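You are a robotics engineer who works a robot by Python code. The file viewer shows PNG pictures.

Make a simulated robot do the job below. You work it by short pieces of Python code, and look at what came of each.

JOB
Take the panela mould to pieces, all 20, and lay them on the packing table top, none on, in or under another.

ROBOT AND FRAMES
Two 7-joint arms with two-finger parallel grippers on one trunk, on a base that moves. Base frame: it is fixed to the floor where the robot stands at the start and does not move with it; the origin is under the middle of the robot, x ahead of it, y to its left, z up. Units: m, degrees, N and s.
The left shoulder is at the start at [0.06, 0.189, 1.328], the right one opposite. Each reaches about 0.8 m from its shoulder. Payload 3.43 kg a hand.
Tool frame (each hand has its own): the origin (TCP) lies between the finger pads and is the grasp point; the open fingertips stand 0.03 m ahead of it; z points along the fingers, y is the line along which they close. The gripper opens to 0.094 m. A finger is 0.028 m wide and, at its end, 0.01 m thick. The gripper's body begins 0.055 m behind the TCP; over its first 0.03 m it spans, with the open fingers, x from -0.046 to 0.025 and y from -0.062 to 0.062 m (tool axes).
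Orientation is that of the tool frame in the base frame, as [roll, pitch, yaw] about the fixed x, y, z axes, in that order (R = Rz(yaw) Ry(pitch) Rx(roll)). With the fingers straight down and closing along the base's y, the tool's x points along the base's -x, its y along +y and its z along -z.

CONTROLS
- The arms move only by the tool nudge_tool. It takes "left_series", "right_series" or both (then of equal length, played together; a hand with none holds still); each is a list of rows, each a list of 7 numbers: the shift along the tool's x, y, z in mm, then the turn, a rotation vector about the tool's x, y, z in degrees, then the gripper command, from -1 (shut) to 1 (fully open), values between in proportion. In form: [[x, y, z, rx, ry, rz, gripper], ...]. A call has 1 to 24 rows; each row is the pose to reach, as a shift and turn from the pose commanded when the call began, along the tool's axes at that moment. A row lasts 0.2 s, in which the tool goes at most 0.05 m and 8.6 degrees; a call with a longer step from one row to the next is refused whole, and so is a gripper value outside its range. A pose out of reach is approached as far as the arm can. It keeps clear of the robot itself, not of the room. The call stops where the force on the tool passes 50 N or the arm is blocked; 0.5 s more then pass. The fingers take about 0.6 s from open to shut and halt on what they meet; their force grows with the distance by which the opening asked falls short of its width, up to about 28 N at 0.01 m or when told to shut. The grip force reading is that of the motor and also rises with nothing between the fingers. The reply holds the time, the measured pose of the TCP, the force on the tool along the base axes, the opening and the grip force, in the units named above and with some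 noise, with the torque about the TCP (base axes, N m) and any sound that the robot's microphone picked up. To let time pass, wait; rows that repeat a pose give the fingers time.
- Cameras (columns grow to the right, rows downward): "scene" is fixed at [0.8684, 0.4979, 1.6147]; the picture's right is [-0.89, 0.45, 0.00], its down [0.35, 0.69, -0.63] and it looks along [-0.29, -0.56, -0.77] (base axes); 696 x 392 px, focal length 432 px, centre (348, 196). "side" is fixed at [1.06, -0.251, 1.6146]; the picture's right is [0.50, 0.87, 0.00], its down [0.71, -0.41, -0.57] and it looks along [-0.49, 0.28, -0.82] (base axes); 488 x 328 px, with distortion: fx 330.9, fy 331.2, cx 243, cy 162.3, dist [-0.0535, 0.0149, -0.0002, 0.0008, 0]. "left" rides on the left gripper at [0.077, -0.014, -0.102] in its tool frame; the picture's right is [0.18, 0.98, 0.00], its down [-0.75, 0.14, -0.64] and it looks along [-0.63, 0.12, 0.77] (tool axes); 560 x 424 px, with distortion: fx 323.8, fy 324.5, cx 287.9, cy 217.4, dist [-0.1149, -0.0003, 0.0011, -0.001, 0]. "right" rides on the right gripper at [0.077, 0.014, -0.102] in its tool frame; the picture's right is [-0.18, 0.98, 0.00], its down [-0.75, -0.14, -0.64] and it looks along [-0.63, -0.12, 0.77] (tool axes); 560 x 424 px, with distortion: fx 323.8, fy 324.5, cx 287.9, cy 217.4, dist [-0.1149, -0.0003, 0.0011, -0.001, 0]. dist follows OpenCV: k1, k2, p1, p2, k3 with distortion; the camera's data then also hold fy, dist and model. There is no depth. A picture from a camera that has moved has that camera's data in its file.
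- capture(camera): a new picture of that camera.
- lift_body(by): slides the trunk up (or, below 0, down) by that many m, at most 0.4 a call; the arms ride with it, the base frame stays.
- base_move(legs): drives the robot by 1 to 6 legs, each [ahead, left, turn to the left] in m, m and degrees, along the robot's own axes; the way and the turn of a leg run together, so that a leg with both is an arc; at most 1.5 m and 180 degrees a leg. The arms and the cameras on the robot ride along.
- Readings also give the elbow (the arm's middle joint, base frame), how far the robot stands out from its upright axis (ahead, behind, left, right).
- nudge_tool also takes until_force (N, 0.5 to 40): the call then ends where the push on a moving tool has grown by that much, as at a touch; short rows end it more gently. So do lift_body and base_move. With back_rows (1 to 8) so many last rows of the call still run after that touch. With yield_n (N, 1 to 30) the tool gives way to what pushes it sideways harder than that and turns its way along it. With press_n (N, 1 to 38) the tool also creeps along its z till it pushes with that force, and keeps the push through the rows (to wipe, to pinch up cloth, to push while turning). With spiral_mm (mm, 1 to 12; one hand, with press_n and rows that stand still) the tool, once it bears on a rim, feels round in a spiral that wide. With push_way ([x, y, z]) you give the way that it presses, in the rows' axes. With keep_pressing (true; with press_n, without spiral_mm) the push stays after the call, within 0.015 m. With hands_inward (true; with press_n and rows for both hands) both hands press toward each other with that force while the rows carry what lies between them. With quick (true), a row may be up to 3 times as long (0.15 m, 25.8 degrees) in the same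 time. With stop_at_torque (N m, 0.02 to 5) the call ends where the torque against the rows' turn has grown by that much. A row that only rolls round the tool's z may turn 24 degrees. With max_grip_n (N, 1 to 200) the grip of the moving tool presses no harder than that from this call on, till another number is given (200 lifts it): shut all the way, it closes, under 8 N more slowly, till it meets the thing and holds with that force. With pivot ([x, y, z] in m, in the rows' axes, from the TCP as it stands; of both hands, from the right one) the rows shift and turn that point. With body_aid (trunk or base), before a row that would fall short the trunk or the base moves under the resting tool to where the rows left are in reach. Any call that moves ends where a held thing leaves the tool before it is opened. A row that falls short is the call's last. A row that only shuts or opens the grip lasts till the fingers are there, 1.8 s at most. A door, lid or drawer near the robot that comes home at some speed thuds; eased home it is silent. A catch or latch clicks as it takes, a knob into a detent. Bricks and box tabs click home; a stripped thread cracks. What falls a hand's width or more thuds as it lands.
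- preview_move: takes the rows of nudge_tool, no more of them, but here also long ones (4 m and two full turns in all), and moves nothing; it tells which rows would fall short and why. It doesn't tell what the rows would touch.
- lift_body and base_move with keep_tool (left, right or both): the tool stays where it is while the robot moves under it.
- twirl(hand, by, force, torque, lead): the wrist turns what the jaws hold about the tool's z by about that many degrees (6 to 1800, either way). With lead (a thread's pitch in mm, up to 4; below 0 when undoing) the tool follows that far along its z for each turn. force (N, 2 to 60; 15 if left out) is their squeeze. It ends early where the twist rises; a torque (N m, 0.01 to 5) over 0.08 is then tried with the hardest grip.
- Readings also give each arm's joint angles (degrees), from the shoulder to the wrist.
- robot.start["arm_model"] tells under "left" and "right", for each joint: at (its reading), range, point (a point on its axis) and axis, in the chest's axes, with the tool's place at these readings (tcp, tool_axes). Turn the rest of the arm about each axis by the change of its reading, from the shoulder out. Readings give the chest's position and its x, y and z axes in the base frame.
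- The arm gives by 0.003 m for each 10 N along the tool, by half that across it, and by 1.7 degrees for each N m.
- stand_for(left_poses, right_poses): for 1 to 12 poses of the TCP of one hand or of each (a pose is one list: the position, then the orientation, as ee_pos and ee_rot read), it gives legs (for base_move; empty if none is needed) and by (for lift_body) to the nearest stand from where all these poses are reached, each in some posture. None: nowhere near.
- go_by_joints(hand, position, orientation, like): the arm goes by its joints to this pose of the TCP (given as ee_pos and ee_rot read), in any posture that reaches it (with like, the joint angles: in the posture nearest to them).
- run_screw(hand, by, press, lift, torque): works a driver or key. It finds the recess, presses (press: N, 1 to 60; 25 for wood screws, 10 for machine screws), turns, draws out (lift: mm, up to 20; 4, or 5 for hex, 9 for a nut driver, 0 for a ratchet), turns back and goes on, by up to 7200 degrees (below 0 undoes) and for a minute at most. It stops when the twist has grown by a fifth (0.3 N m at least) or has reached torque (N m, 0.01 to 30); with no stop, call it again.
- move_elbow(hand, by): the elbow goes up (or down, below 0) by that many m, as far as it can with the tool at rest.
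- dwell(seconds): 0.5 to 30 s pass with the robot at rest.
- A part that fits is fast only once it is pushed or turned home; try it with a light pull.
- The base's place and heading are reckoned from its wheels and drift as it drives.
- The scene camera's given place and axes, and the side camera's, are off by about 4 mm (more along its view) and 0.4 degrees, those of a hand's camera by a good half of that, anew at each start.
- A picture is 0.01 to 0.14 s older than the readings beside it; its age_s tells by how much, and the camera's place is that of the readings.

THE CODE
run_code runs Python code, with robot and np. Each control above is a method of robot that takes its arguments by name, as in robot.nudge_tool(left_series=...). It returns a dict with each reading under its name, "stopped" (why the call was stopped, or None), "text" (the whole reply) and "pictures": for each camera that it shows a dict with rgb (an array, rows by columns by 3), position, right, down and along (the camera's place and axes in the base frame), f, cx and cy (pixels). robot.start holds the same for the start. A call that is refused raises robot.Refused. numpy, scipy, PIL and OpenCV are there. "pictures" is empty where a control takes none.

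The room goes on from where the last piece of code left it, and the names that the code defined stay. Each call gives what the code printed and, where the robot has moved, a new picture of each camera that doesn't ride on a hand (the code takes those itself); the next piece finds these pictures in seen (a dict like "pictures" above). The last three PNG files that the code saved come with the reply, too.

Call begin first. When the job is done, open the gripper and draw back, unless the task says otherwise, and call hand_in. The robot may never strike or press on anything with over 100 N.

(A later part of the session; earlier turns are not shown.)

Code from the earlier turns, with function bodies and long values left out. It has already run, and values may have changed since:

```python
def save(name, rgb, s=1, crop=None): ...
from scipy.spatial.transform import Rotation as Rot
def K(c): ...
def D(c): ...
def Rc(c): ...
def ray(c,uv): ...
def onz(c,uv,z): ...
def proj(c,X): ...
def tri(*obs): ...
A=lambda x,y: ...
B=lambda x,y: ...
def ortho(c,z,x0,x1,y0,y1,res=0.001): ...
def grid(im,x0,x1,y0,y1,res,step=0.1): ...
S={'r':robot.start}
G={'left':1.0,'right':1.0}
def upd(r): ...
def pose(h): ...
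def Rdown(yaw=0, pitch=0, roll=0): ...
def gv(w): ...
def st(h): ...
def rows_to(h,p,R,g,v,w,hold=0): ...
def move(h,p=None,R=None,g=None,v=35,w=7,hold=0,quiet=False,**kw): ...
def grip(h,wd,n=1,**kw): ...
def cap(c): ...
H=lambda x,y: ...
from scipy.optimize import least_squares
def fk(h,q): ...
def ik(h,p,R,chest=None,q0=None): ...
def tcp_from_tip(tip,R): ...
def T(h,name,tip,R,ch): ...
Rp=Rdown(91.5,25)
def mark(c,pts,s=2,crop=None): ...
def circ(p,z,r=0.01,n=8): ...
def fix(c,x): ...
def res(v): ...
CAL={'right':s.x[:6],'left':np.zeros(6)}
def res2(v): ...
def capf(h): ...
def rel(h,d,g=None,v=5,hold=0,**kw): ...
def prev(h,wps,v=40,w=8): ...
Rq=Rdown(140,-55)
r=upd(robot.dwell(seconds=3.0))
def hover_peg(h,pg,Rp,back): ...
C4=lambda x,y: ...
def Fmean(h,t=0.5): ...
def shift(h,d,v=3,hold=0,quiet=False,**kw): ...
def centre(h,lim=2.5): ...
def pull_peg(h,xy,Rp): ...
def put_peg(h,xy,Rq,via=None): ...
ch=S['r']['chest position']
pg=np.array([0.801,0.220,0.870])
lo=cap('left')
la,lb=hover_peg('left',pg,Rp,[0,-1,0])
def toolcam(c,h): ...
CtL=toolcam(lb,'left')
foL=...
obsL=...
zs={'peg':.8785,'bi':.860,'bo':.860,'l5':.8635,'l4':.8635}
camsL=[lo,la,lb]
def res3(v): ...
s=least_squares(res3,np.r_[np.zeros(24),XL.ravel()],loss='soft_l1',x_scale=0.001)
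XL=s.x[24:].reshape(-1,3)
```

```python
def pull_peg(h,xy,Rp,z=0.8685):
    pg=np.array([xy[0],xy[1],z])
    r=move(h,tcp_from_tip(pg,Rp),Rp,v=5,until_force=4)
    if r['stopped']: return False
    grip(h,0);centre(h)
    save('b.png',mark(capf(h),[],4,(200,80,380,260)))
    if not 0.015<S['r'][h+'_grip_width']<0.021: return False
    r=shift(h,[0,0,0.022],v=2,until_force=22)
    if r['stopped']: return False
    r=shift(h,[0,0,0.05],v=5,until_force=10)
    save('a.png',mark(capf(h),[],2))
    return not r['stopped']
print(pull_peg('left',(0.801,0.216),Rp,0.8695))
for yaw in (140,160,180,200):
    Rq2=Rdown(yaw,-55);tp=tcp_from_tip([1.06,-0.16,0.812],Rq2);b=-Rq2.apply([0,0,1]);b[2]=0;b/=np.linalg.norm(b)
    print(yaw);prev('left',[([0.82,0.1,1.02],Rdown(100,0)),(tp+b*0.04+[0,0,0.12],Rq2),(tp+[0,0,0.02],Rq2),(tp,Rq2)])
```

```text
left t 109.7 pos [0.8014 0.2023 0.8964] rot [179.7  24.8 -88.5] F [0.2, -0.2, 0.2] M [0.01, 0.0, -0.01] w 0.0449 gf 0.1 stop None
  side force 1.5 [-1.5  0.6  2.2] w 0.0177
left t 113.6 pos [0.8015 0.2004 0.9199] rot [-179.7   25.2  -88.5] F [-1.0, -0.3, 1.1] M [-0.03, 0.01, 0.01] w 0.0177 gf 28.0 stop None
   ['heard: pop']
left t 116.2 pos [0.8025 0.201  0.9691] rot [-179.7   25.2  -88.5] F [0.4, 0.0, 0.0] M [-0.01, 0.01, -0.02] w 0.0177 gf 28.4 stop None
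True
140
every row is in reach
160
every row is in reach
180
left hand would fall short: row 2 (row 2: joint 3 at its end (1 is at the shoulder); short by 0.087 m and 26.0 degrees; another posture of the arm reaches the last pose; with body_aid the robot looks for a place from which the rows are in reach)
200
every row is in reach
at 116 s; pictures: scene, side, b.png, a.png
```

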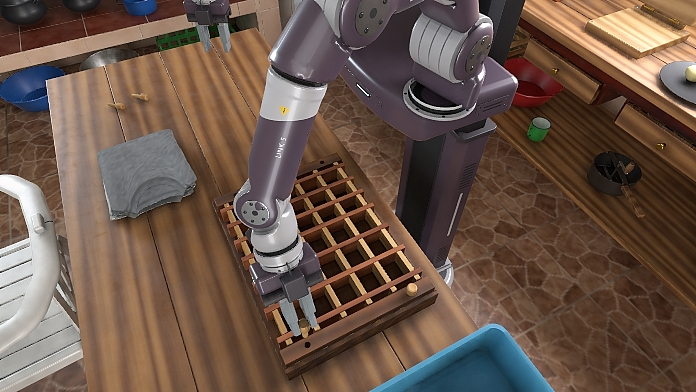

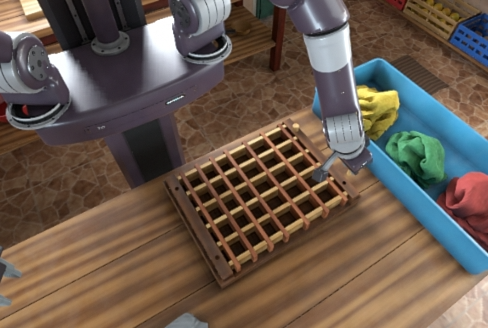

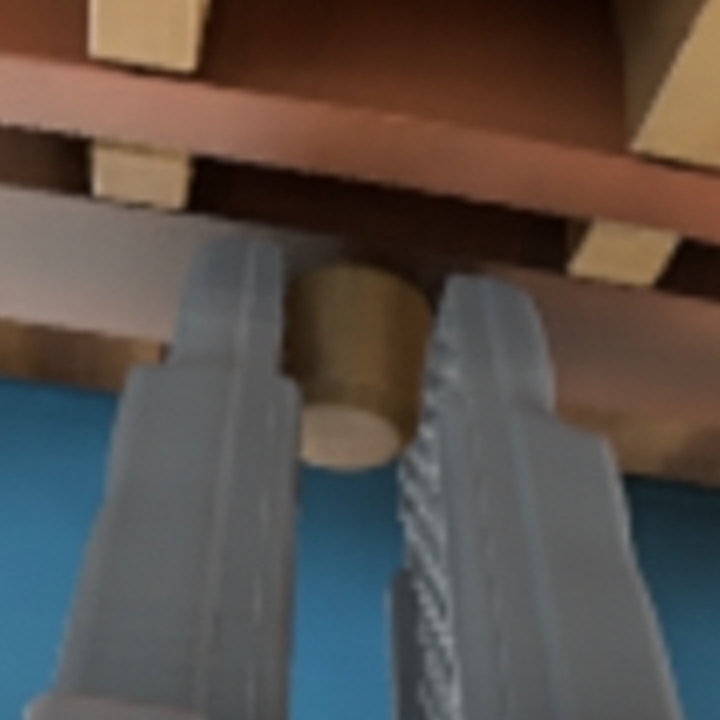

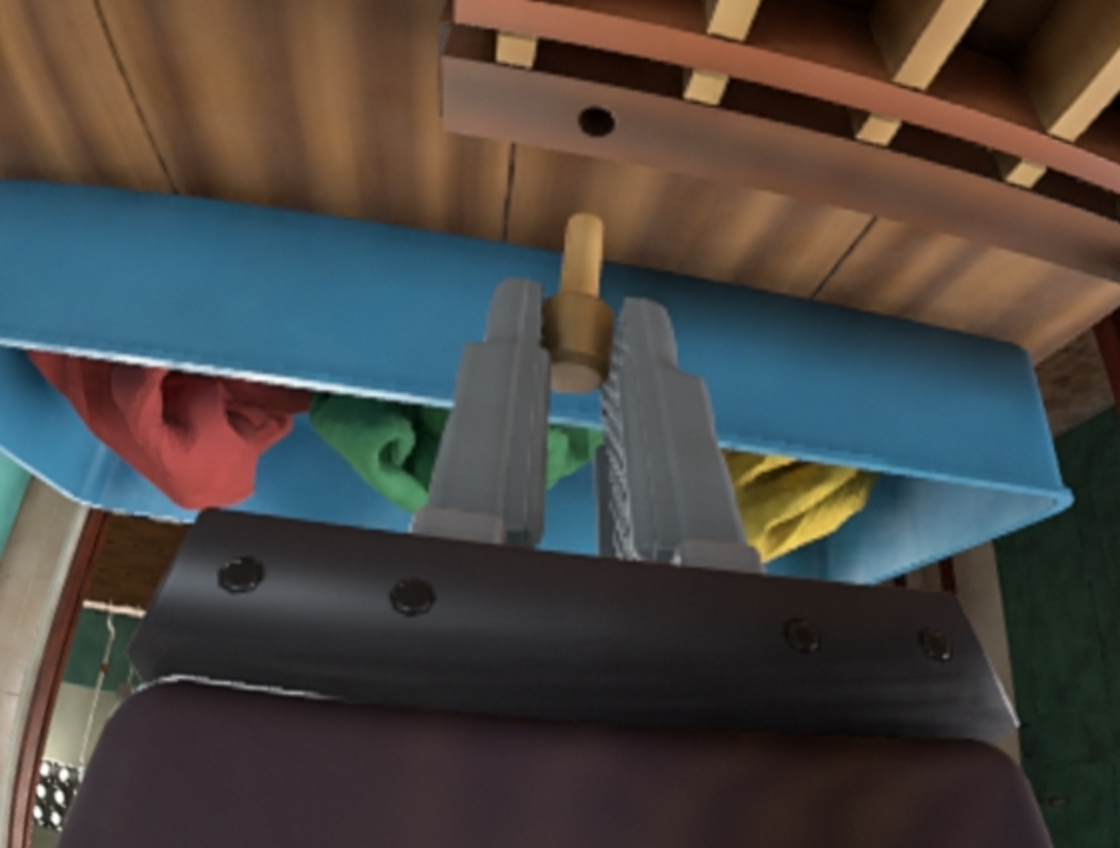

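```python
put_peg('left',(1.06,-0.185),Rq,via=([0.82,0.1,1.02],Rdown(100,0)))
print(S['r']['left_joint angles'])
pg=np.array([0.584,0.208,0.8695])
prev('left',[([0.78,0.1,1.02],Rdown(100,0)),(tcp_from_tip(pg+[0,-0.03,0.07],Rp),Rp),(tcp_from_tip(pg,Rp),Rp)])
```

```text
left t 117.5 pos [0.8184 0.1025 1.0201] rot [179.7  -0.2 -80.3] F [0.2, 0.9, -0.3] M [0.02, 0.02, 0.02] w 0.0177 gf 27.6 stop None
left t 120.0 pos [ 1.012  -0.1447  0.9489] rot [-179.5  -54.9  -40.4] F [0.0, -0.1, -0.5] M [0.01, -0.01, 0.02] w 0.0177 gf 28.4 stop None
left t 121.4 pos [ 1.0412 -0.1693  0.85  ] rot [179.7 -55.1 -39.6] F [-0.4, 0.0, 0.4] M [0.01, 0.01, -0.02] w 0.0177 gf 27.7 stop None
left t 125.3 pos [ 1.0398 -0.1695  0.8289] rot [179.8 -55.1 -39.7] F [0.8, 0.4, 0.6] M [0.01, -0.05, 0.03] w 0.0177 gf 28.1 stop stopped in row 17 (left hand): the force on the tool changed by as much as was asked; the commanded pose now lies on the row's line, as far along as the tool got
tip [ 1.0587 -0.1853  0.8117]
left t 129.7 pos [ 1.0254 -0.1561  0.8711] rot [179.9 -55.  -39.8] F [0.1, -0.3, -0.4] M [0.0, 0.01, -0.03] w 0.0395 gf 0.0 stop None
left t 130.8 pos [ 0.9946 -0.1306  0.9579] rot [-179.9  -55.   -40.3] F [0.0, 0.2, -0.4] M [0.01, -0.02, -0.02] w 0.0395 gf 0.0 stop None
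[-3.8, 40.5, 67.7, 36.4, 113.3, 31.9, 40.2]
left hand would fall short: row 3 (row 3: joint 3, 7 at its end (1 is at the shoulder); short by 0.03 m and 1.0 degrees; another posture of the arm reaches the last pose; with body_aid the robot looks for a place from which the rows are in reach)
at 131 s; pictures: scene, side, a.png
```

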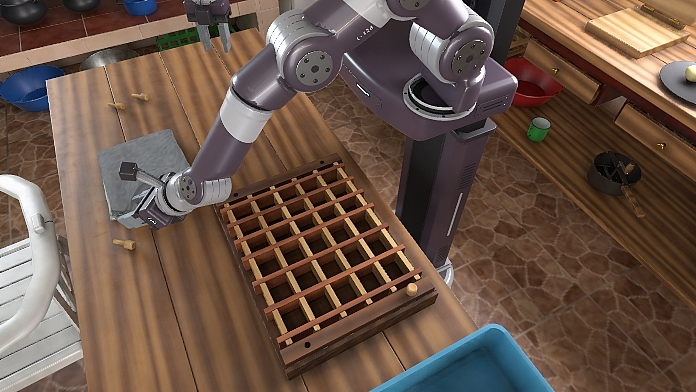

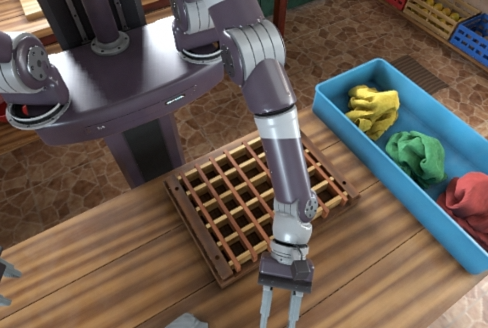

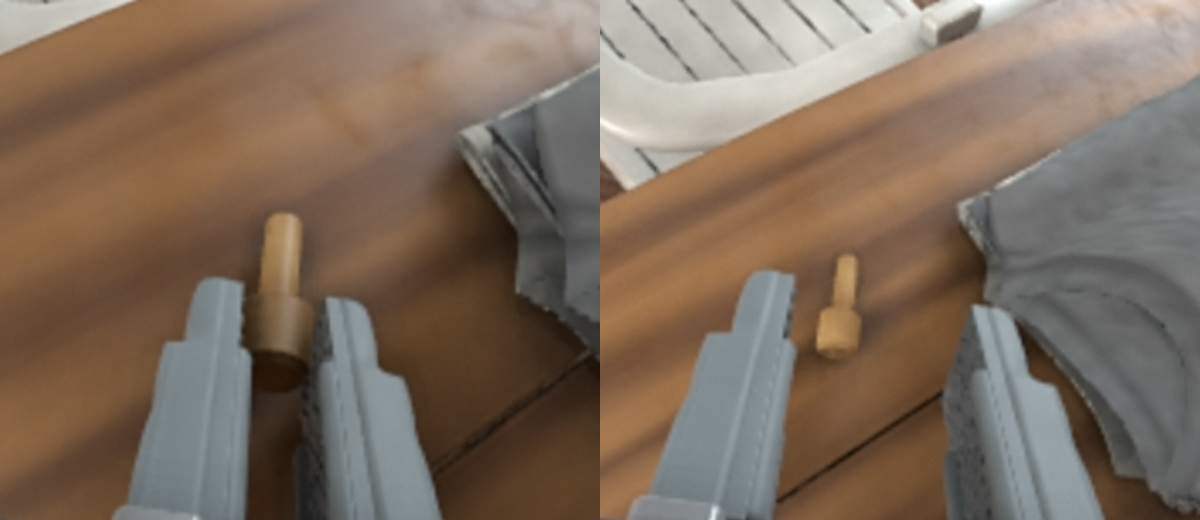

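```python
move('left',[0.78,0.1,1.04],Rdown(100,0));print(S['r']['left_joint angles'])
def gbj(h,p,R,like):
    r=upd(robot.go_by_joints(hand=h,position=[float(x) for x in p],orientation=[float(x) for x in R.as_euler('xyz',degrees=True)],like=[float(x) for x in like]));st(h);print(r[h+'_joint angles']);return r
p=tcp_from_tip(pg+[0.03,-0.01,0.12],Rp)
e,q=ik('left',p,Rp,q0=[37,31,57,112,32,-40,25]);print(e,q)
gbj('left',p,Rp,q)
prev('left',[(tcp_from_tip(pg+[0,-0.03,0.07],Rp),Rp),(tcp_from_tip(pg,Rp),Rp),(tcp_from_tip(pg+[0,0,0.075],Rp),Rp)])
```

```text
left t 133.3 pos [0.7799 0.1005 1.0402] rot [-179.9    0.1  -79.8] F [-0.8, 0.2, 0.5] M [0.03, -0.01, 0.0] w 0.0395 gf 0.2 stop None
[15.7, 14.1, 38.5, 97.2, 0.2, 30.0, 84.3]
0.0 [ 28.  15.  31. 136.  58. -27.   6.]
left t 135.2 pos [0.6142 0.1863 1.0176] rot [179.8  25.  -88.7] F [1.0, -0.4, -0.5] M [-0.03, 0.04, 0.01] w 0.0395 gf 0.2 stop None
[27.6, 14.9, 33.9, 134.7, 58.1, -26.7, 6.4]
every row is in reach
at 135 s; pictures: scene, side
```

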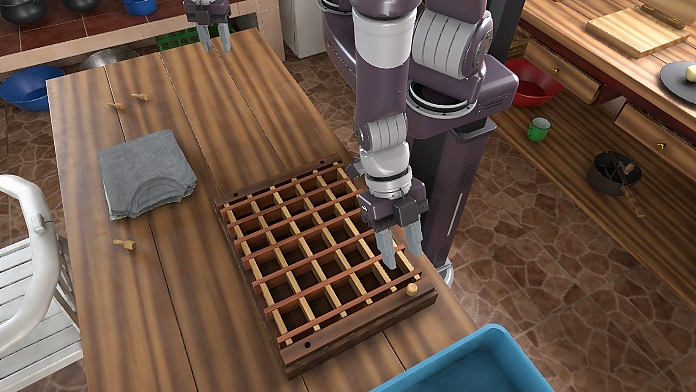

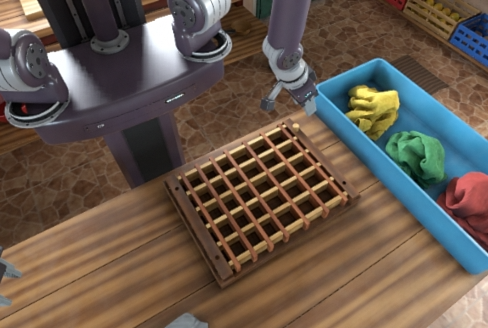

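```python
la,lb=hover_peg('left',pg,Rp,[0,-1,0]);print(S['r']['left_joint angles'])
```

```text
left t 136.2 pos [0.5848 0.1642 0.9664] rot [-179.9   24.8  -88.4] F [-0.9, -0.7, 0.2] M [-0.01, 0.0, -0.01] w 0.0449 gf 0.2 stop None
left t 138.0 pos [0.5837 0.19   0.9214] rot [-179.7   25.3  -88.4] F [0.2, 0.0, 0.0] M [0.0, 0.03, 0.01] w 0.0449 gf 0.1 stop None
[33.6, 24.3, 58.0, 115.8, 35.7, -38.0, 25.9]
at 138 s; pictures: scene, side, a.png
```

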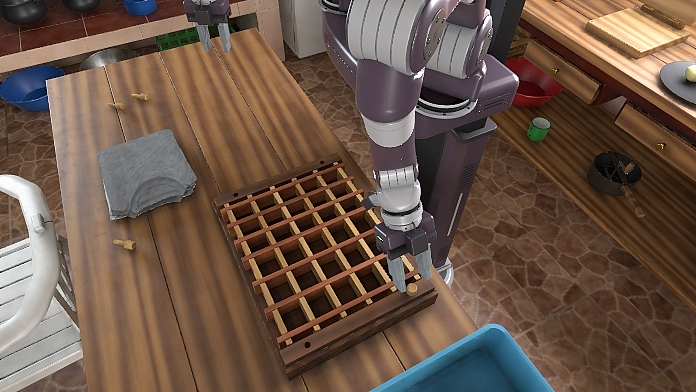

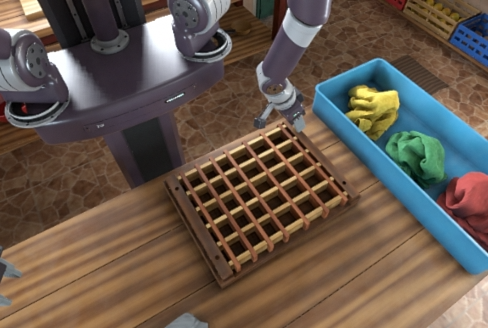

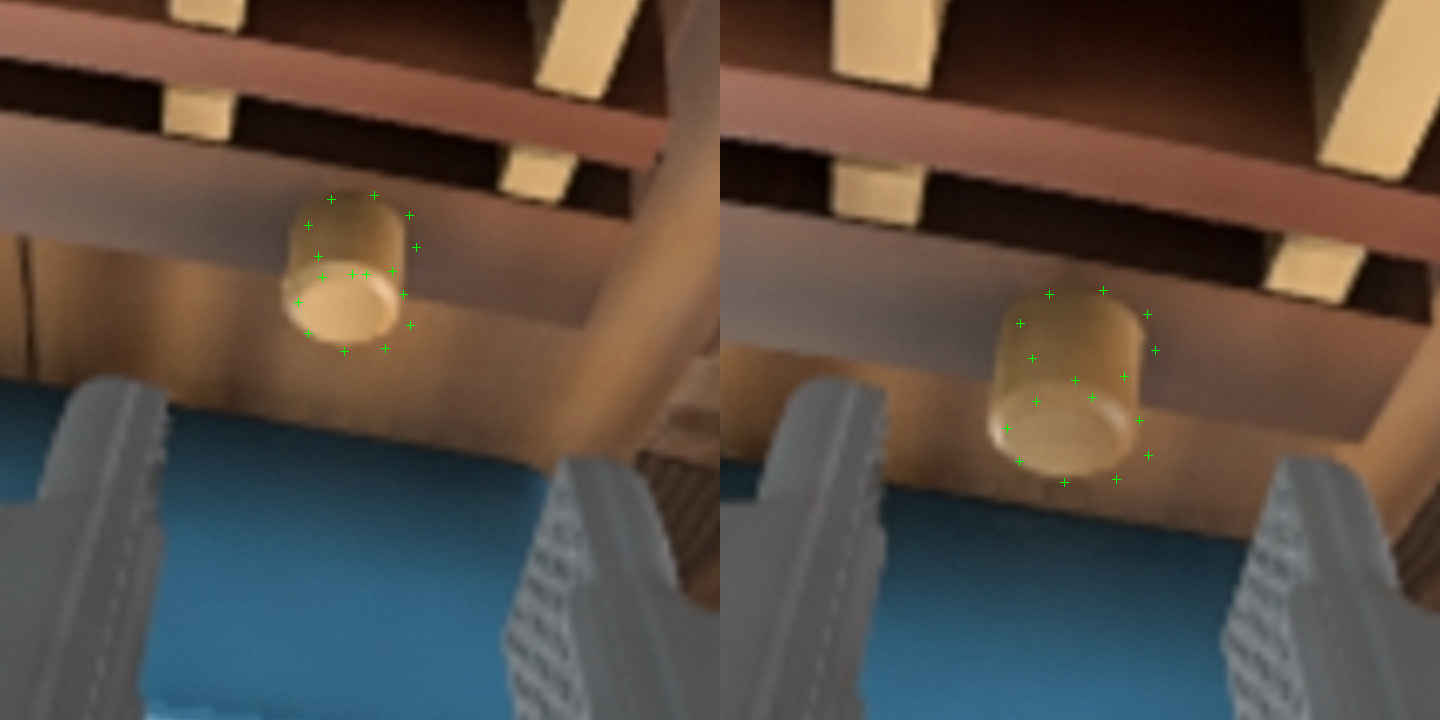

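```python
e1=onz(la,C4(341,309),0.8785);e2=onz(lb,C4(1062,436),0.8785);print(e1,e2)
ok=pull_peg('left',(e1+e2)/2+[0,0.001,0],Rp,0.8695);print(ok)
tp=tcp_from_tip([0.985,-0.19,0.812],Rq);b=-Rq.apply([0,0,1]);b[2]=0;b/=np.linalg.norm(b)
prev('left',[([0.72,0.16,1.02],Rdown(91,20)),([0.82,0.1,1.02],Rdown(100,0)),(tp+b*0.04+[0,0,0.12],Rq),(tp+[0,0,0.02],Rq),(tp,Rq)])
```

```text
[0.5865 0.2069 0.8785] [0.5864 0.2067 0.8785]
left t 140.6 pos [0.586  0.1963 0.8979] rot [180.   25.2 -88.5] F [0.0, 0.2, -0.7] M [-0.01, 0.01, 0.02] w 0.0449 gf 0.1 stop None
  side force 1.8 [-1.8 -1.2 -0.4] w 0.0174
left t 144.7 pos [0.5872 0.1954 0.9207] rot [-180.    25.3  -88.5] F [-0.1, 0.1, -0.1] M [0.02, 0.04, 0.0] w 0.0174 gf 28.2 stop None
   ['heard: pop']
left t 147.3 pos [0.5866 0.1963 0.9682] rot [179.9  25.3 -88.5] F [-0.6, 0.4, 0.2] M [0.01, -0.03, 0.03] w 0.0174 gf 28.0 stop None
True
left hand would fall short: row 2, 3, 4, 5 (row 2: joint 5 at its end (1 is at the shoulder); short by 0.034 m and 7.0 degrees; another posture of the arm reaches the last pose; with body_aid the robot looks for a place from which the rows are in reach)
at 147 s; pictures: scene, side, b.png, a.png
```

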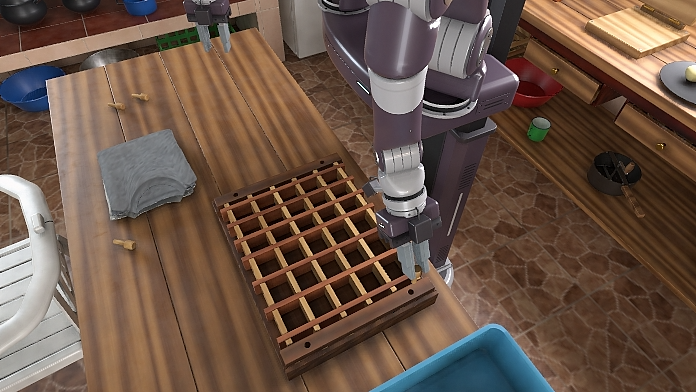

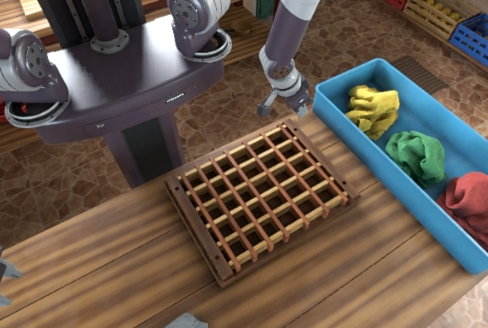

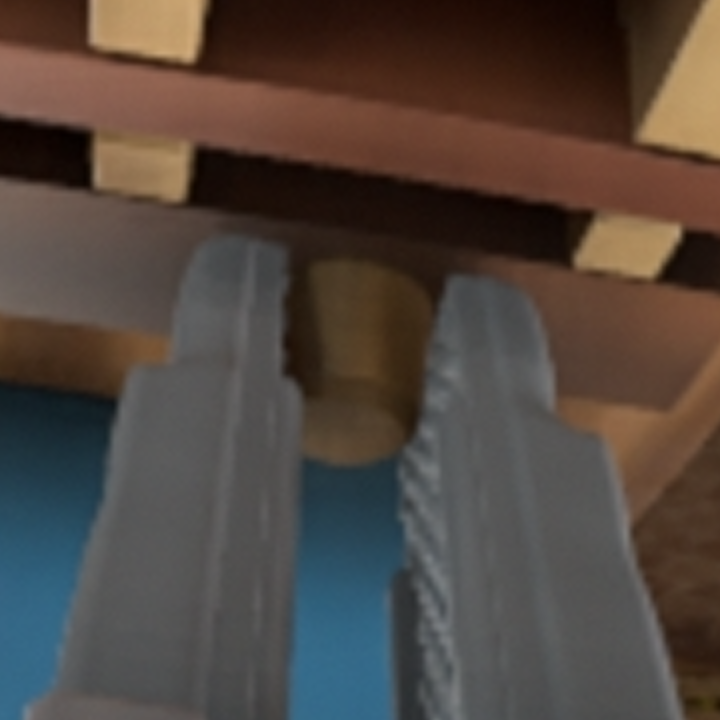

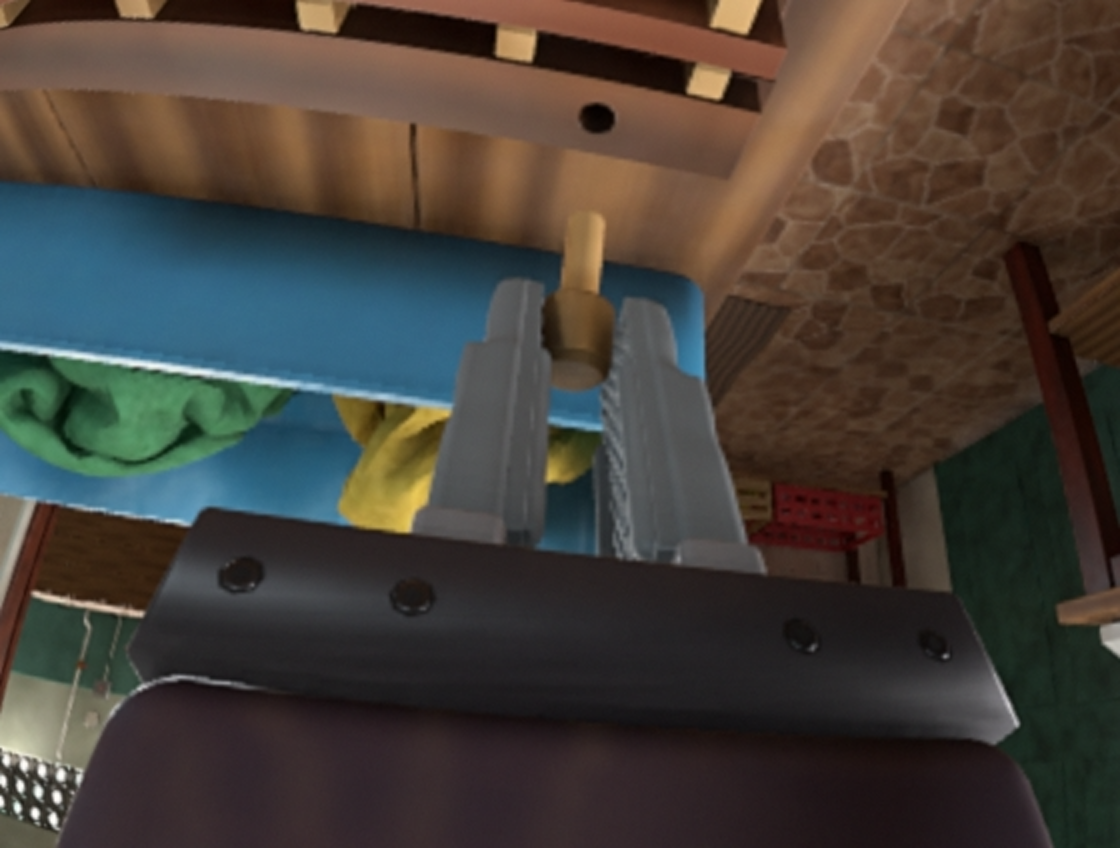

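```python
move('left',[0.64,0.18,1.04],Rp)
gbj('left',[0.78,0.1,1.05],Rdown(100,0),[15.7,14.1,38.5,97.2,0.2,30,84.3])
r=prev('left',[([0.82,0.1,1.02],Rdown(100,0)),(tp+b*0.04+[0,0,0.12],Rq),(tp+[0,0,0.02],Rq),(tp,Rq)])
if 'every row' in r['text']: put_peg('left',(0.985,-0.19),Rq,via=([0.82,0.1,1.02],Rdown(100,0)))
```

```text
left t 148.3 pos [0.6387 0.1788 1.0381] rot [-179.8   24.8  -88.4] F [0.2, 0.5, -0.3] M [0.02, 0.01, -0.02] w 0.0174 gf 27.7 stop None
Traceback (most recent call last):
  File "code32", line 3, in <module>
    gbj('left',[0.78,0.1,1.05],Rdown(100,0),[15.7,14.1,38.5,97.2,0.2,30,84.3])
    ~~~^^^^^^^^^^^^^^^^^^^^^^^^^^^^^^^^^^^^^^^^^^^^^^^^^^^^^^^^^^^^^^^^^^^^^^^
  File "code29", line 4, in gbj
    r=upd(robot.go_by_joints(hand=h,position=[float(x) for x in p],orientation=[float(x) for x in R.as_euler('xyz',degrees=True)],like=[float(x) for x in like]));st(h);print(r[h+'_joint angles']);return r
          ~~~~~~~~~~~~~~~~~~^^^^^^^^^^^^^^^^^^^^^^^^^^^^^^^^^^^^^^^^^^^^^^^^^^^^^^^^^^^^^^^^^^^^^^^^^^^^^^^^^^^^^^^^^^^^^^^^^^^^^^^^^^^^^^^^^^^^^^^^^^^^^^^^^^^^
Refused: it found no way there; nothing moved
at 148 s; pictures: scene, side
```

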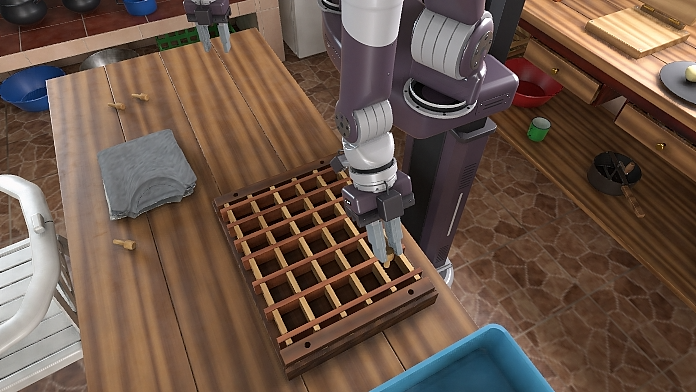

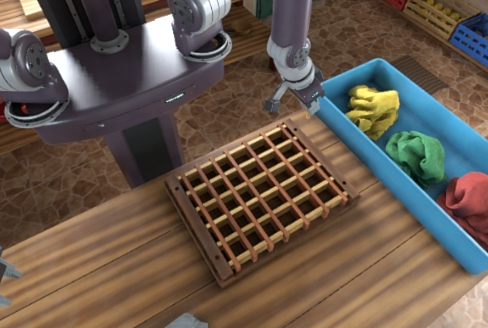

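```python
print(S['r']['left_joint angles'])
wps=[([0.68,0.17,1.02],Rdown(38,35)),([0.68,0.17,1.02],Rdown(38,0)),([0.82,0.1,1.02],Rdown(100,0)),(tp+b*0.04+[0,0,0.12],Rq),(tp+[0,0,0.02],Rq),(tp,Rq)]
r=prev('left',wps)
if 'every row' in r['text']:
    for w_ in wps[:2]: move('left',*w_);print(S['r']['left_joint angles'])
    r=prev('left',wps[2:])
    if 'every row' in r['text']: put_peg('left',(0.985,-0.19),Rq,via=wps[2])
```

```text
[23.5, 16.8, 23.5, 137.3, 72.6, -23.9, -5.1]
left hand would fall short: row 2, 3, 4 (row 2: joint 4 at its end (1 is at the shoulder); short by 0.0 m and 7.0 degrees; another posture of the arm reaches the last pose; with body_aid the robot looks for a place from which the rows are in reach)
at 148 s; pictures: scene, side
```

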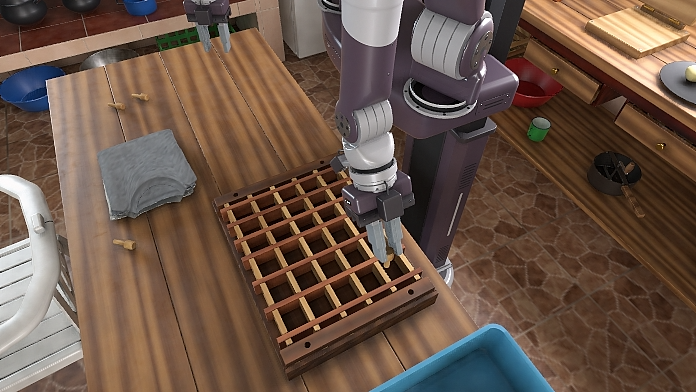

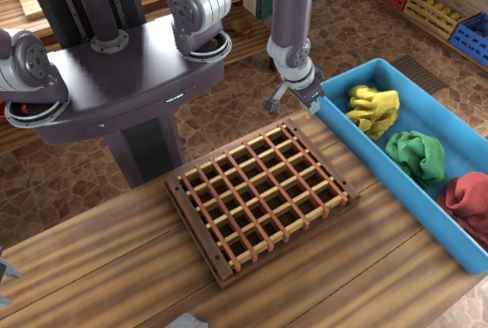

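```python
done=False
for p,R,q0 in [([0.75,0.15,1.04],Rdown(91,0),[25,14,38,100,0,28,65]),([0.72,0.15,1.03],Rdown(60,0),[28,14,38,110,0,20,30]),([0.8,0.1,1.02],Rdown(100,-20),[20,25,38,90,40,35,50])]:
    e,q=ik('left',np.array(p),R,q0=q0);print(e,q)
    try:
        gbj('left',p,R,q);done=True;break
    except robot.Refused as ex: print(ex)
if done:
    r=prev('left',wps[2:])
    if 'every row' in r['text']: put_peg('left',(0.985,-0.19),Rq,via=wps[2])
```

```text
0.0 [25. 15. 38. 99. -0. 28. 66.]
it found no way there; nothing moved
0.0 [ 27.  14.  36. 107.  -0.  22.  33.]
it found no way there; nothing moved
0.0 [25. 26. 36. 89. 31. 39. 48.]
it found no way there; nothing moved
at 148 s; pictures: scene, side
```

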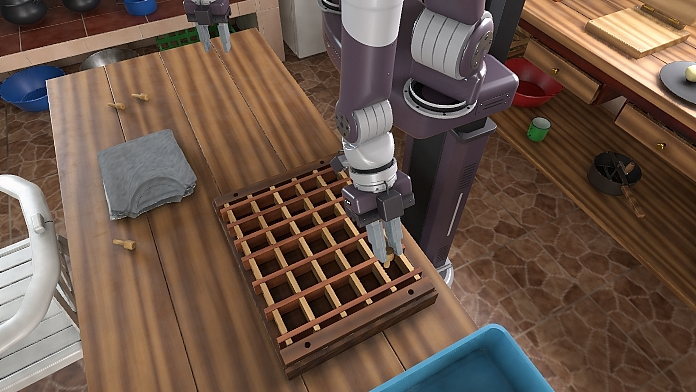

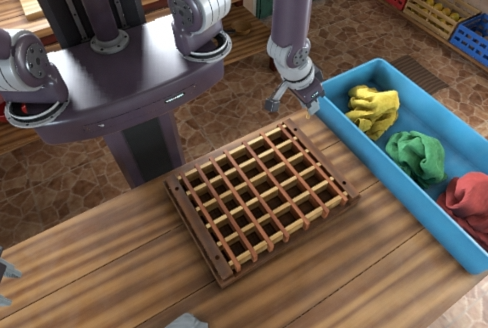

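```python
r=prev('left',[([0.78,0.22,1.03],Rdown(70,25))])
if 'every row' in r['text']: move('left',[0.78,0.22,1.03],Rdown(70,25))
print(S['r']['left_joint angles'])
done=False
for p,R,q0 in [([0.78,0.18,1.04],Rdown(70,0),[25,14,38,100,0,28,45]),([0.8,0.1,1.02],Rdown(100,-20),[20,25,38,90,40,35,50])]:
    e,q=ik('left',np.array(p),R,q0=q0);print(e,q)
    try:
        gbj('left',p,R,q);done=True;break
    except robot.Refused as ex: print(ex)
if done:
    r=prev('left',wps[2:])
    if 'every row' in r['text']: put_peg('left',(0.985,-0.19),Rq,via=wps[2])
```

```text
every row is in reach
left t 149.9 pos [0.7815 0.2212 1.0315] rot [ 179.9   25.1 -109.9] F [-0.2, -0.3, -0.1] M [0.0, -0.04, 0.01] w 0.0174 gf 28.1 stop None
[23.1, 37.5, 3.6, 121.8, 88.3, -18.1, -44.0]
0.0 [27. 21. 34. 91. -0. 33. 43.]
it found no way there; nothing moved
0.0 [25. 26. 36. 89. 31. 39. 48.]
it found no way there; nothing moved
at 150 s; pictures: scene, side
```

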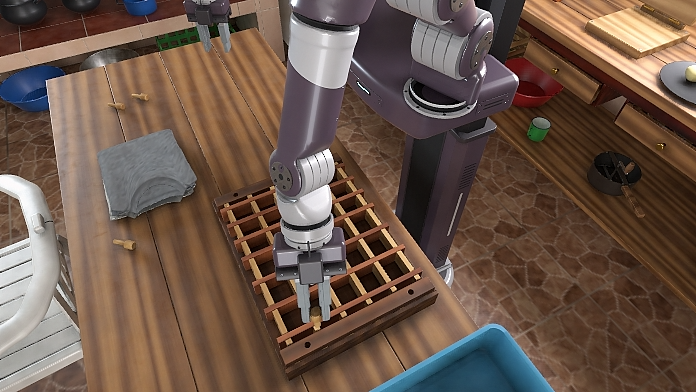

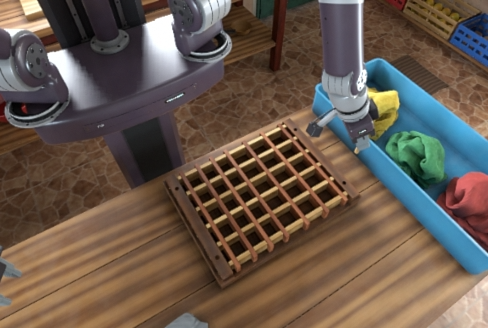

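```python
def jpath(h,qs,n=4):
    q0=np.array(S['r'][h+'_joint angles'],float);a0,b0=fk(h,q0);p0,R0=pose(h);out=[];q=q0
    for q1 in qs:
        q1=np.array(q1,float)
        for k in range(1,n+1):
            a,b_=fk(h,q+(q1-q)*k/n);out.append((p0+a-a0,Rot.from_matrix(b_@b0.T)*R0))
        q=q1
    return out
q=np.array(S['r']['left_joint angles']);qa=q.copy();qa[4]=0;qa[6]=44;qb=qa.copy();qb[5]=20
W=jpath('left',[qa,qb]);print([np.round(w_[0],3) for w_ in W])
r=prev('left',W+wps[2:])
```

```text
[array([0.805, 0.225, 1.039]), array([0.828, 0.22 , 1.044]), array([0.847, 0.206, 1.048]), array([0.861, 0.186, 1.05 ]), array([0.834, 0.174, 1.033]), array([0.805, 0.162, 1.02 ]), array([0.774, 0.149, 1.014]), array([0.743, 0.135, 1.012])]
every row is in reach
at 150 s; pictures: scene, side
```

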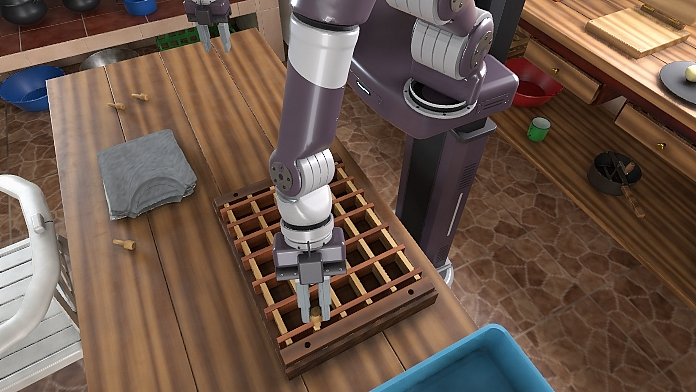

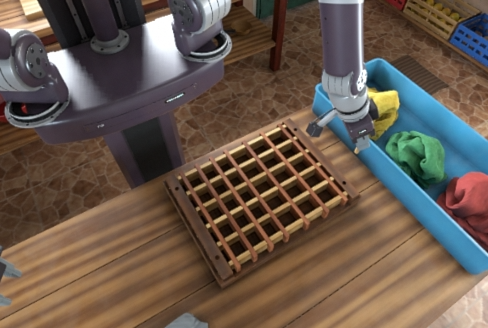

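```python
def path(h,W,v=35,w=7,**kw):
    p0,R0=pose(h);rows=[];pp,RR=p0,R0
    for p,R in W:
        p=np.array(p,float);rv=(RR.inv()*R).as_rotvec(degrees=True)
        n=int(max(1,np.ceil(np.linalg.norm(p-pp)*1000/v),np.ceil(np.linalg.norm(rv)/w)))
        for k in range(1,n+1):
            pk=pp+(p-pp)*k/n;Rk=RR*Rot.from_rotvec(rv*k/n,degrees=True)
            rows.append([float(x) for x in list(R0.inv().apply(pk-p0)*1000)+list((R0.inv()*Rk).as_rotvec(degrees=True))+[G[h]]])
        pp,RR=p,R
    assert len(rows)<=24
    r=upd(robot.nudge_tool(**{h+'_series':rows},**kw));st(h);return r
path('left',W);print(S['r']['left_joint angles'])
r=prev('left',wps[2:])
if 'every row' in r['text']: put_peg('left',(0.985,-0.19),Rq,via=wps[2])
```

```text
left t 152.7 pos [0.7421 0.1333 1.0123] rot [ 177.7   -2.  -113. ] F [1.0, 0.2, -0.5] M [-0.01, 0.02, 0.01] w 0.0174 gf 27.8 stop None
[22.9, 18.5, 37.7, 100.7, -0.3, 26.2, 44.4]
every row is in reach
left t 154.4 pos [0.821  0.1015 1.0211] rot [179.9  -0.5 -80. ] F [0.2, -0.2, 0.1] M [0.01, -0.01, 0.01] w 0.0174 gf 28.0 stop None
left t 156.8 pos [ 0.9336 -0.148   0.9479] rot [-179.7  -54.7  -40.4] F [-0.4, 0.3, 0.3] M [-0.01, 0.0, 0.0] w 0.0174 gf 27.9 stop None
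left t 158.1 pos [ 0.9677 -0.1746  0.8493] rot [-179.5  -55.3  -40.2] F [-0.1, -0.4, -0.1] M [0.0, 0.0, 0.01] w 0.0174 gf 27.6 stop None
left t 161.8 pos [ 0.9664 -0.1742  0.8284] rot [179.5 -55.3 -39.6] F [0.6, 0.6, 0.2] M [-0.03, -0.06, -0.02] w 0.0174 gf 28.1 stop stopped in row 16 (left hand): the force on the tool changed by as much as was asked; the commanded pose now lies on the row's line, as far along as the tool got
tip [ 0.9852 -0.1901  0.8113]
left t 165.6 pos [ 0.9511 -0.1606  0.8692] rot [179.6 -55.1 -39.6] F [-0.4, -0.4, 0.0] M [0.0, 0.0, -0.03] w 0.0395 gf 0.0 stop None
left t 167.4 pos [ 0.9201 -0.1355  0.9597] rot [-179.9  -54.9  -40. ] F [-0.3, 0.1, -0.1] M [0.01, 0.01, -0.02] w 0.0395 gf 0.1 stop None
at 167 s; pictures: scene, side, a.png
```

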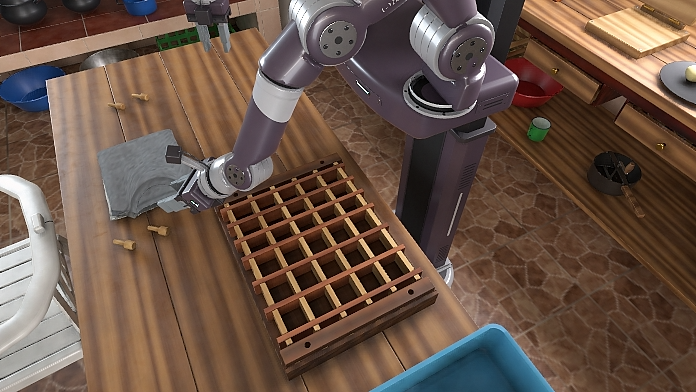

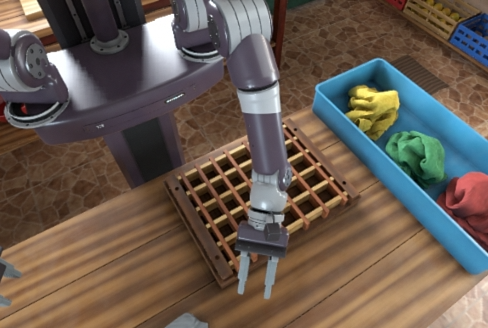

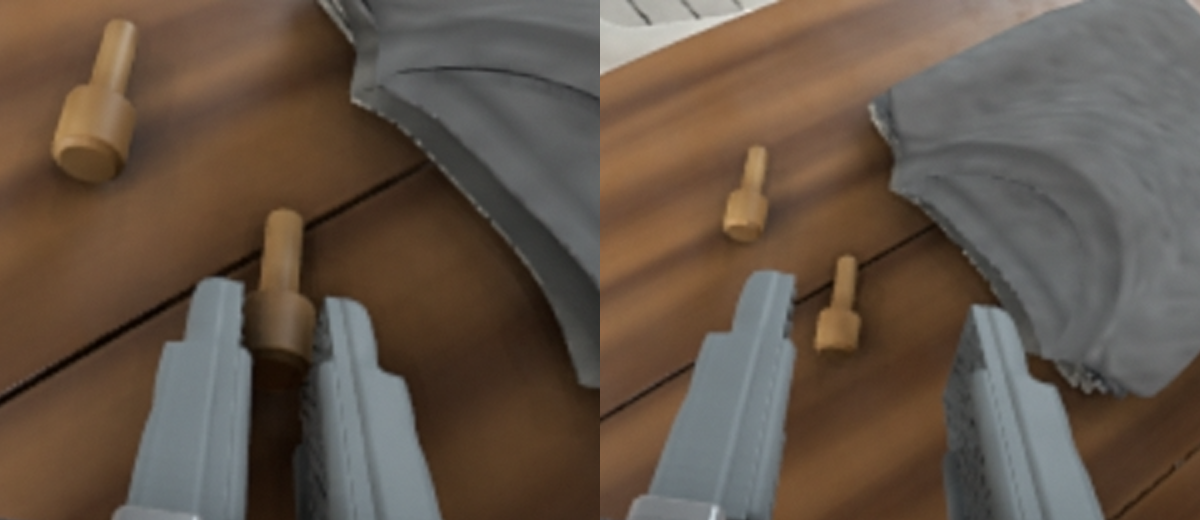

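```python
move('left',[0.80,0.1,1.03],Rdown(90,0))
move('left',[0.72,0.15,1.0],Rdown(1.5,-12),g=1);upd(robot.dwell(seconds=0.5));sl=capf('left');print(S['r']['left_joint angles'])
move('left',[0.68,0.27,1.06],Rdown(20,0))
move('right',[0.72,-0.3,1.02],Rdown(1.5,-5),g=1)
move('right',[0.72,-0.10,1.0],Rdown(1.5,-12));upd(robot.dwell(seconds=0.5));sr=capf('right');print(S['r']['right_joint angles'])
ext=(0.55,0.87,-0.24,0.26)
save('a.png',grid(ortho(sr,0.863,*ext,res=0.0004),*ext,0.0004,0.05));save('b.png',grid(ortho(sl,0.863,*ext,res=0.0004),*ext,0.0004,0.05))
```

```text
left t 170.6 pos [0.7995 0.0997 1.0296] rot [-179.9   -0.1  -90.3] F [-0.8, 0.2, -0.4] M [0.02, 0.01, 0.02] w 0.0395 gf 0.1 stop None
left t 173.7 pos [0.7197 0.1496 1.0007] rot [-179.9  -12.4 -178.5] F [0.2, 0.4, 0.0] M [-0.01, 0.0, 0.01] w 0.0939 gf 0.0 stop None
[24.2, 23.2, 37.6, 96.1, -8.1, 34.9, -15.3]
left t 175.5 pos [0.6783 0.2705 1.0588] rot [ 179.9    0.3 -159.7] F [0.6, 0.5, -0.8] M [0.03, 0.0, -0.03] w 0.0939 gf 0.1 stop None
right t 177.7 pos [ 0.7204 -0.2963  1.0206] rot [-179.7   -5.  -178.7] F [-0.3, 0.3, -0.2] M [-0.02, -0.01, -0.01] w 0.0939 gf 0.0 stop None
right t 180.1 pos [ 0.7217 -0.1012  1.0008] rot [ 179.7  -11.9 -178.2] F [-0.2, 0.4, -0.4] M [0.0, 0.01, -0.01] w 0.0939 gf 0.1 stop None
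[-39.6, 48.0, 2.3, 101.2, 12.3, 38.3, 27.5]
at 181 s; pictures: scene, side, a.png, b.png
```

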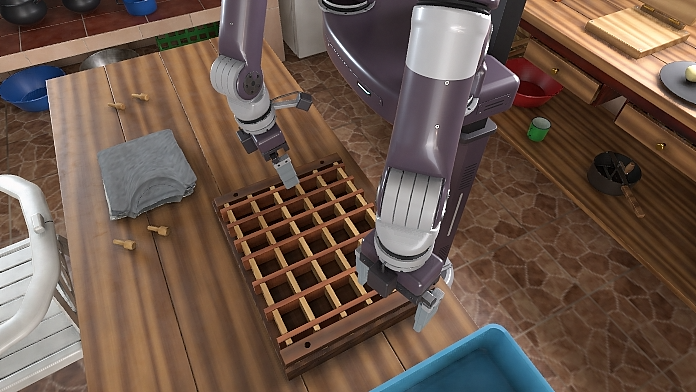

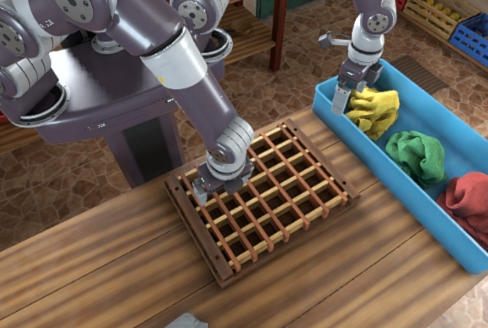

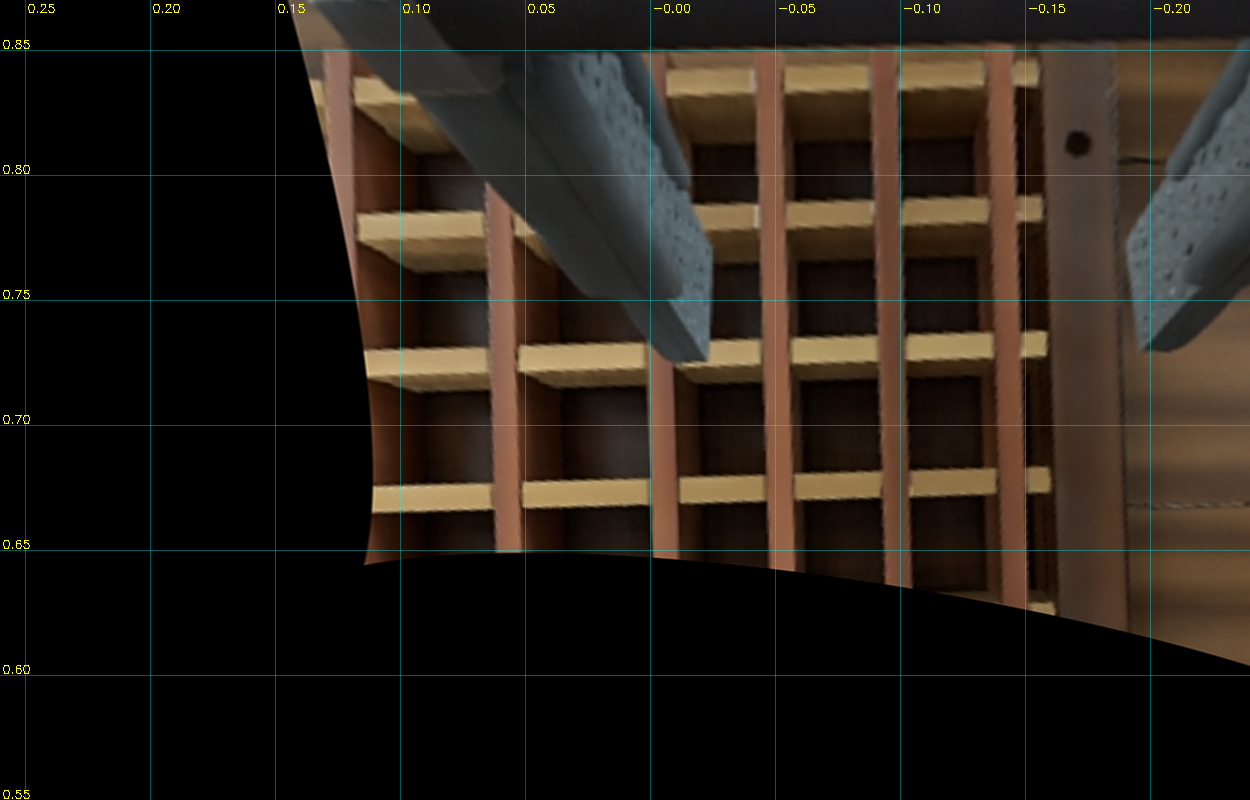

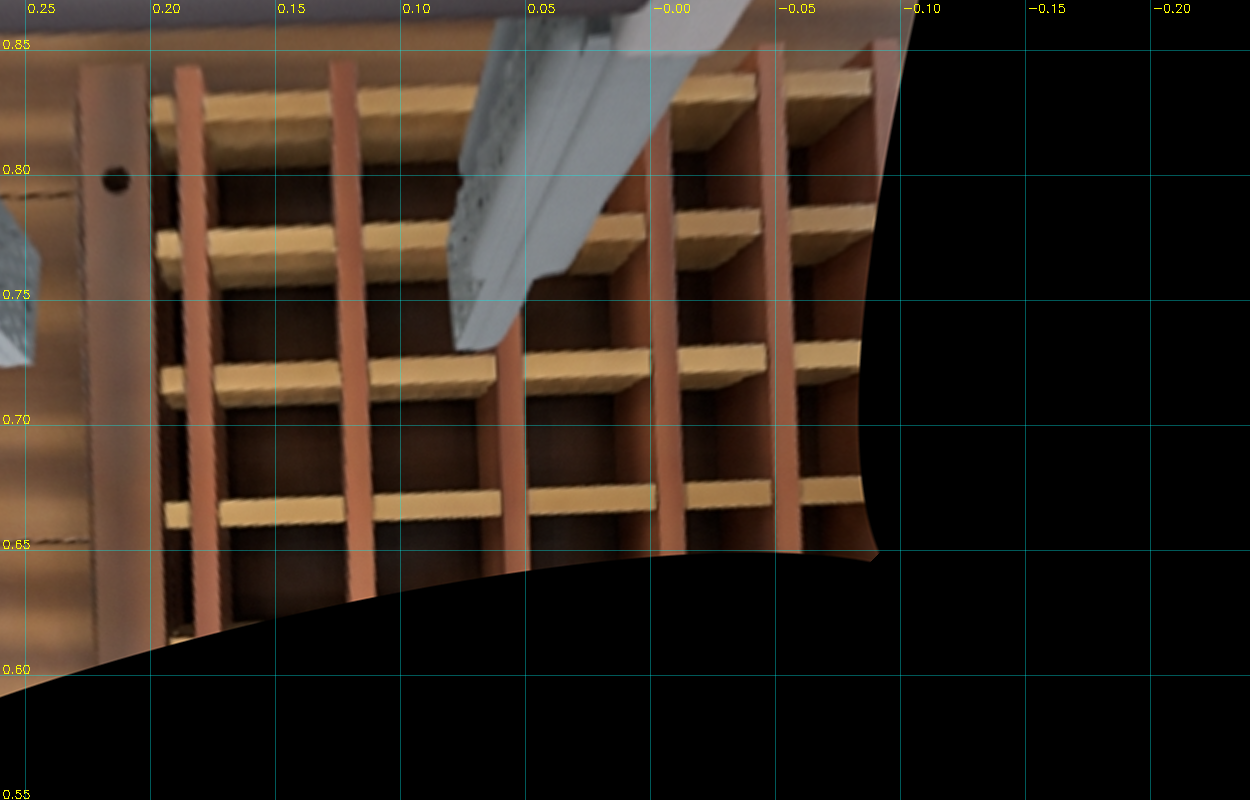

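```python
YAW=1.7;R0d=Rdown(YAW)
CY=[-0.1435,-0.0972,-0.051,-0.005,0.0575,0.120,0.182]
xc=lambda y:0.7005-0.03*y
def goto(h,p,R,tol=0.0008,**kw):
    r=move(h,p,R,**kw)
    if r['stopped']: return r
    e=np.array(p)-pose(h)[0]
    if tol<np.linalg.norm(e)<0.004: r=move(h,p,R,quiet=True)
    return r
y=CY[1]
goto('right',[xc(y),y,0.905],R0d,g=gv(0.03))
i1=mark(capf('right'),[[xc(y)+d,y+e,0.863] for d in(-.027,0,.027) for e in(-.005,.005)],3,(170,60,410,280))
r=shift('right',[0,0,0.873-pose('right')[0][2]],v=4,until_force=4)
grip('right',0);centre('right')
i2=mark(capf('right'),[],3,(170,60,410,280));save('a.png',np.hstack([i1,i2]))
for dz in (0.004,0.006):
    r=shift('right',[0,0,dz],v=2,hold=2,until_force=15)
    if r['stopped']: break
save('b.png',mark(capf('right'),[],2))
```

```text
right t 181.6 pos [ 0.7001 -0.0987  0.903 ] rot [-180.    -0.3 -178.2] F [0.3, 0.1, 0.3] M [0.0, -0.02, -0.02] w 0.0295 gf 0.2 stop None
  short by 0.00415281302251867
right t 183.5 pos [ 0.7002 -0.0992  0.8749] rot [-180.    -0.3 -178.2] F [-0.1, 0.3, -0.1] M [-0.01, -0.01, -0.01] w 0.0295 gf 0.0 stop None
  side force 1.4 [-0.5  1.4  0.5] w 0.0097
right t 185.6 pos [ 0.7004 -0.1001  0.8782] rot [-180.    -0.4 -178.2] F [0.2, 0.3, -0.2] M [0.0, 0.01, 0.02] w 0.0097 gf 28.2 stop None
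right t 187.0 pos [ 0.7012 -0.1     0.884 ] rot [-180.    -0.3 -178.1] F [-0.9, 3.3, -1.5] M [0.09, 0.0, 0.03] w 0.0097 gf 27.4 stop None
at 187 s; pictures: scene, side, a.png, b.png
```

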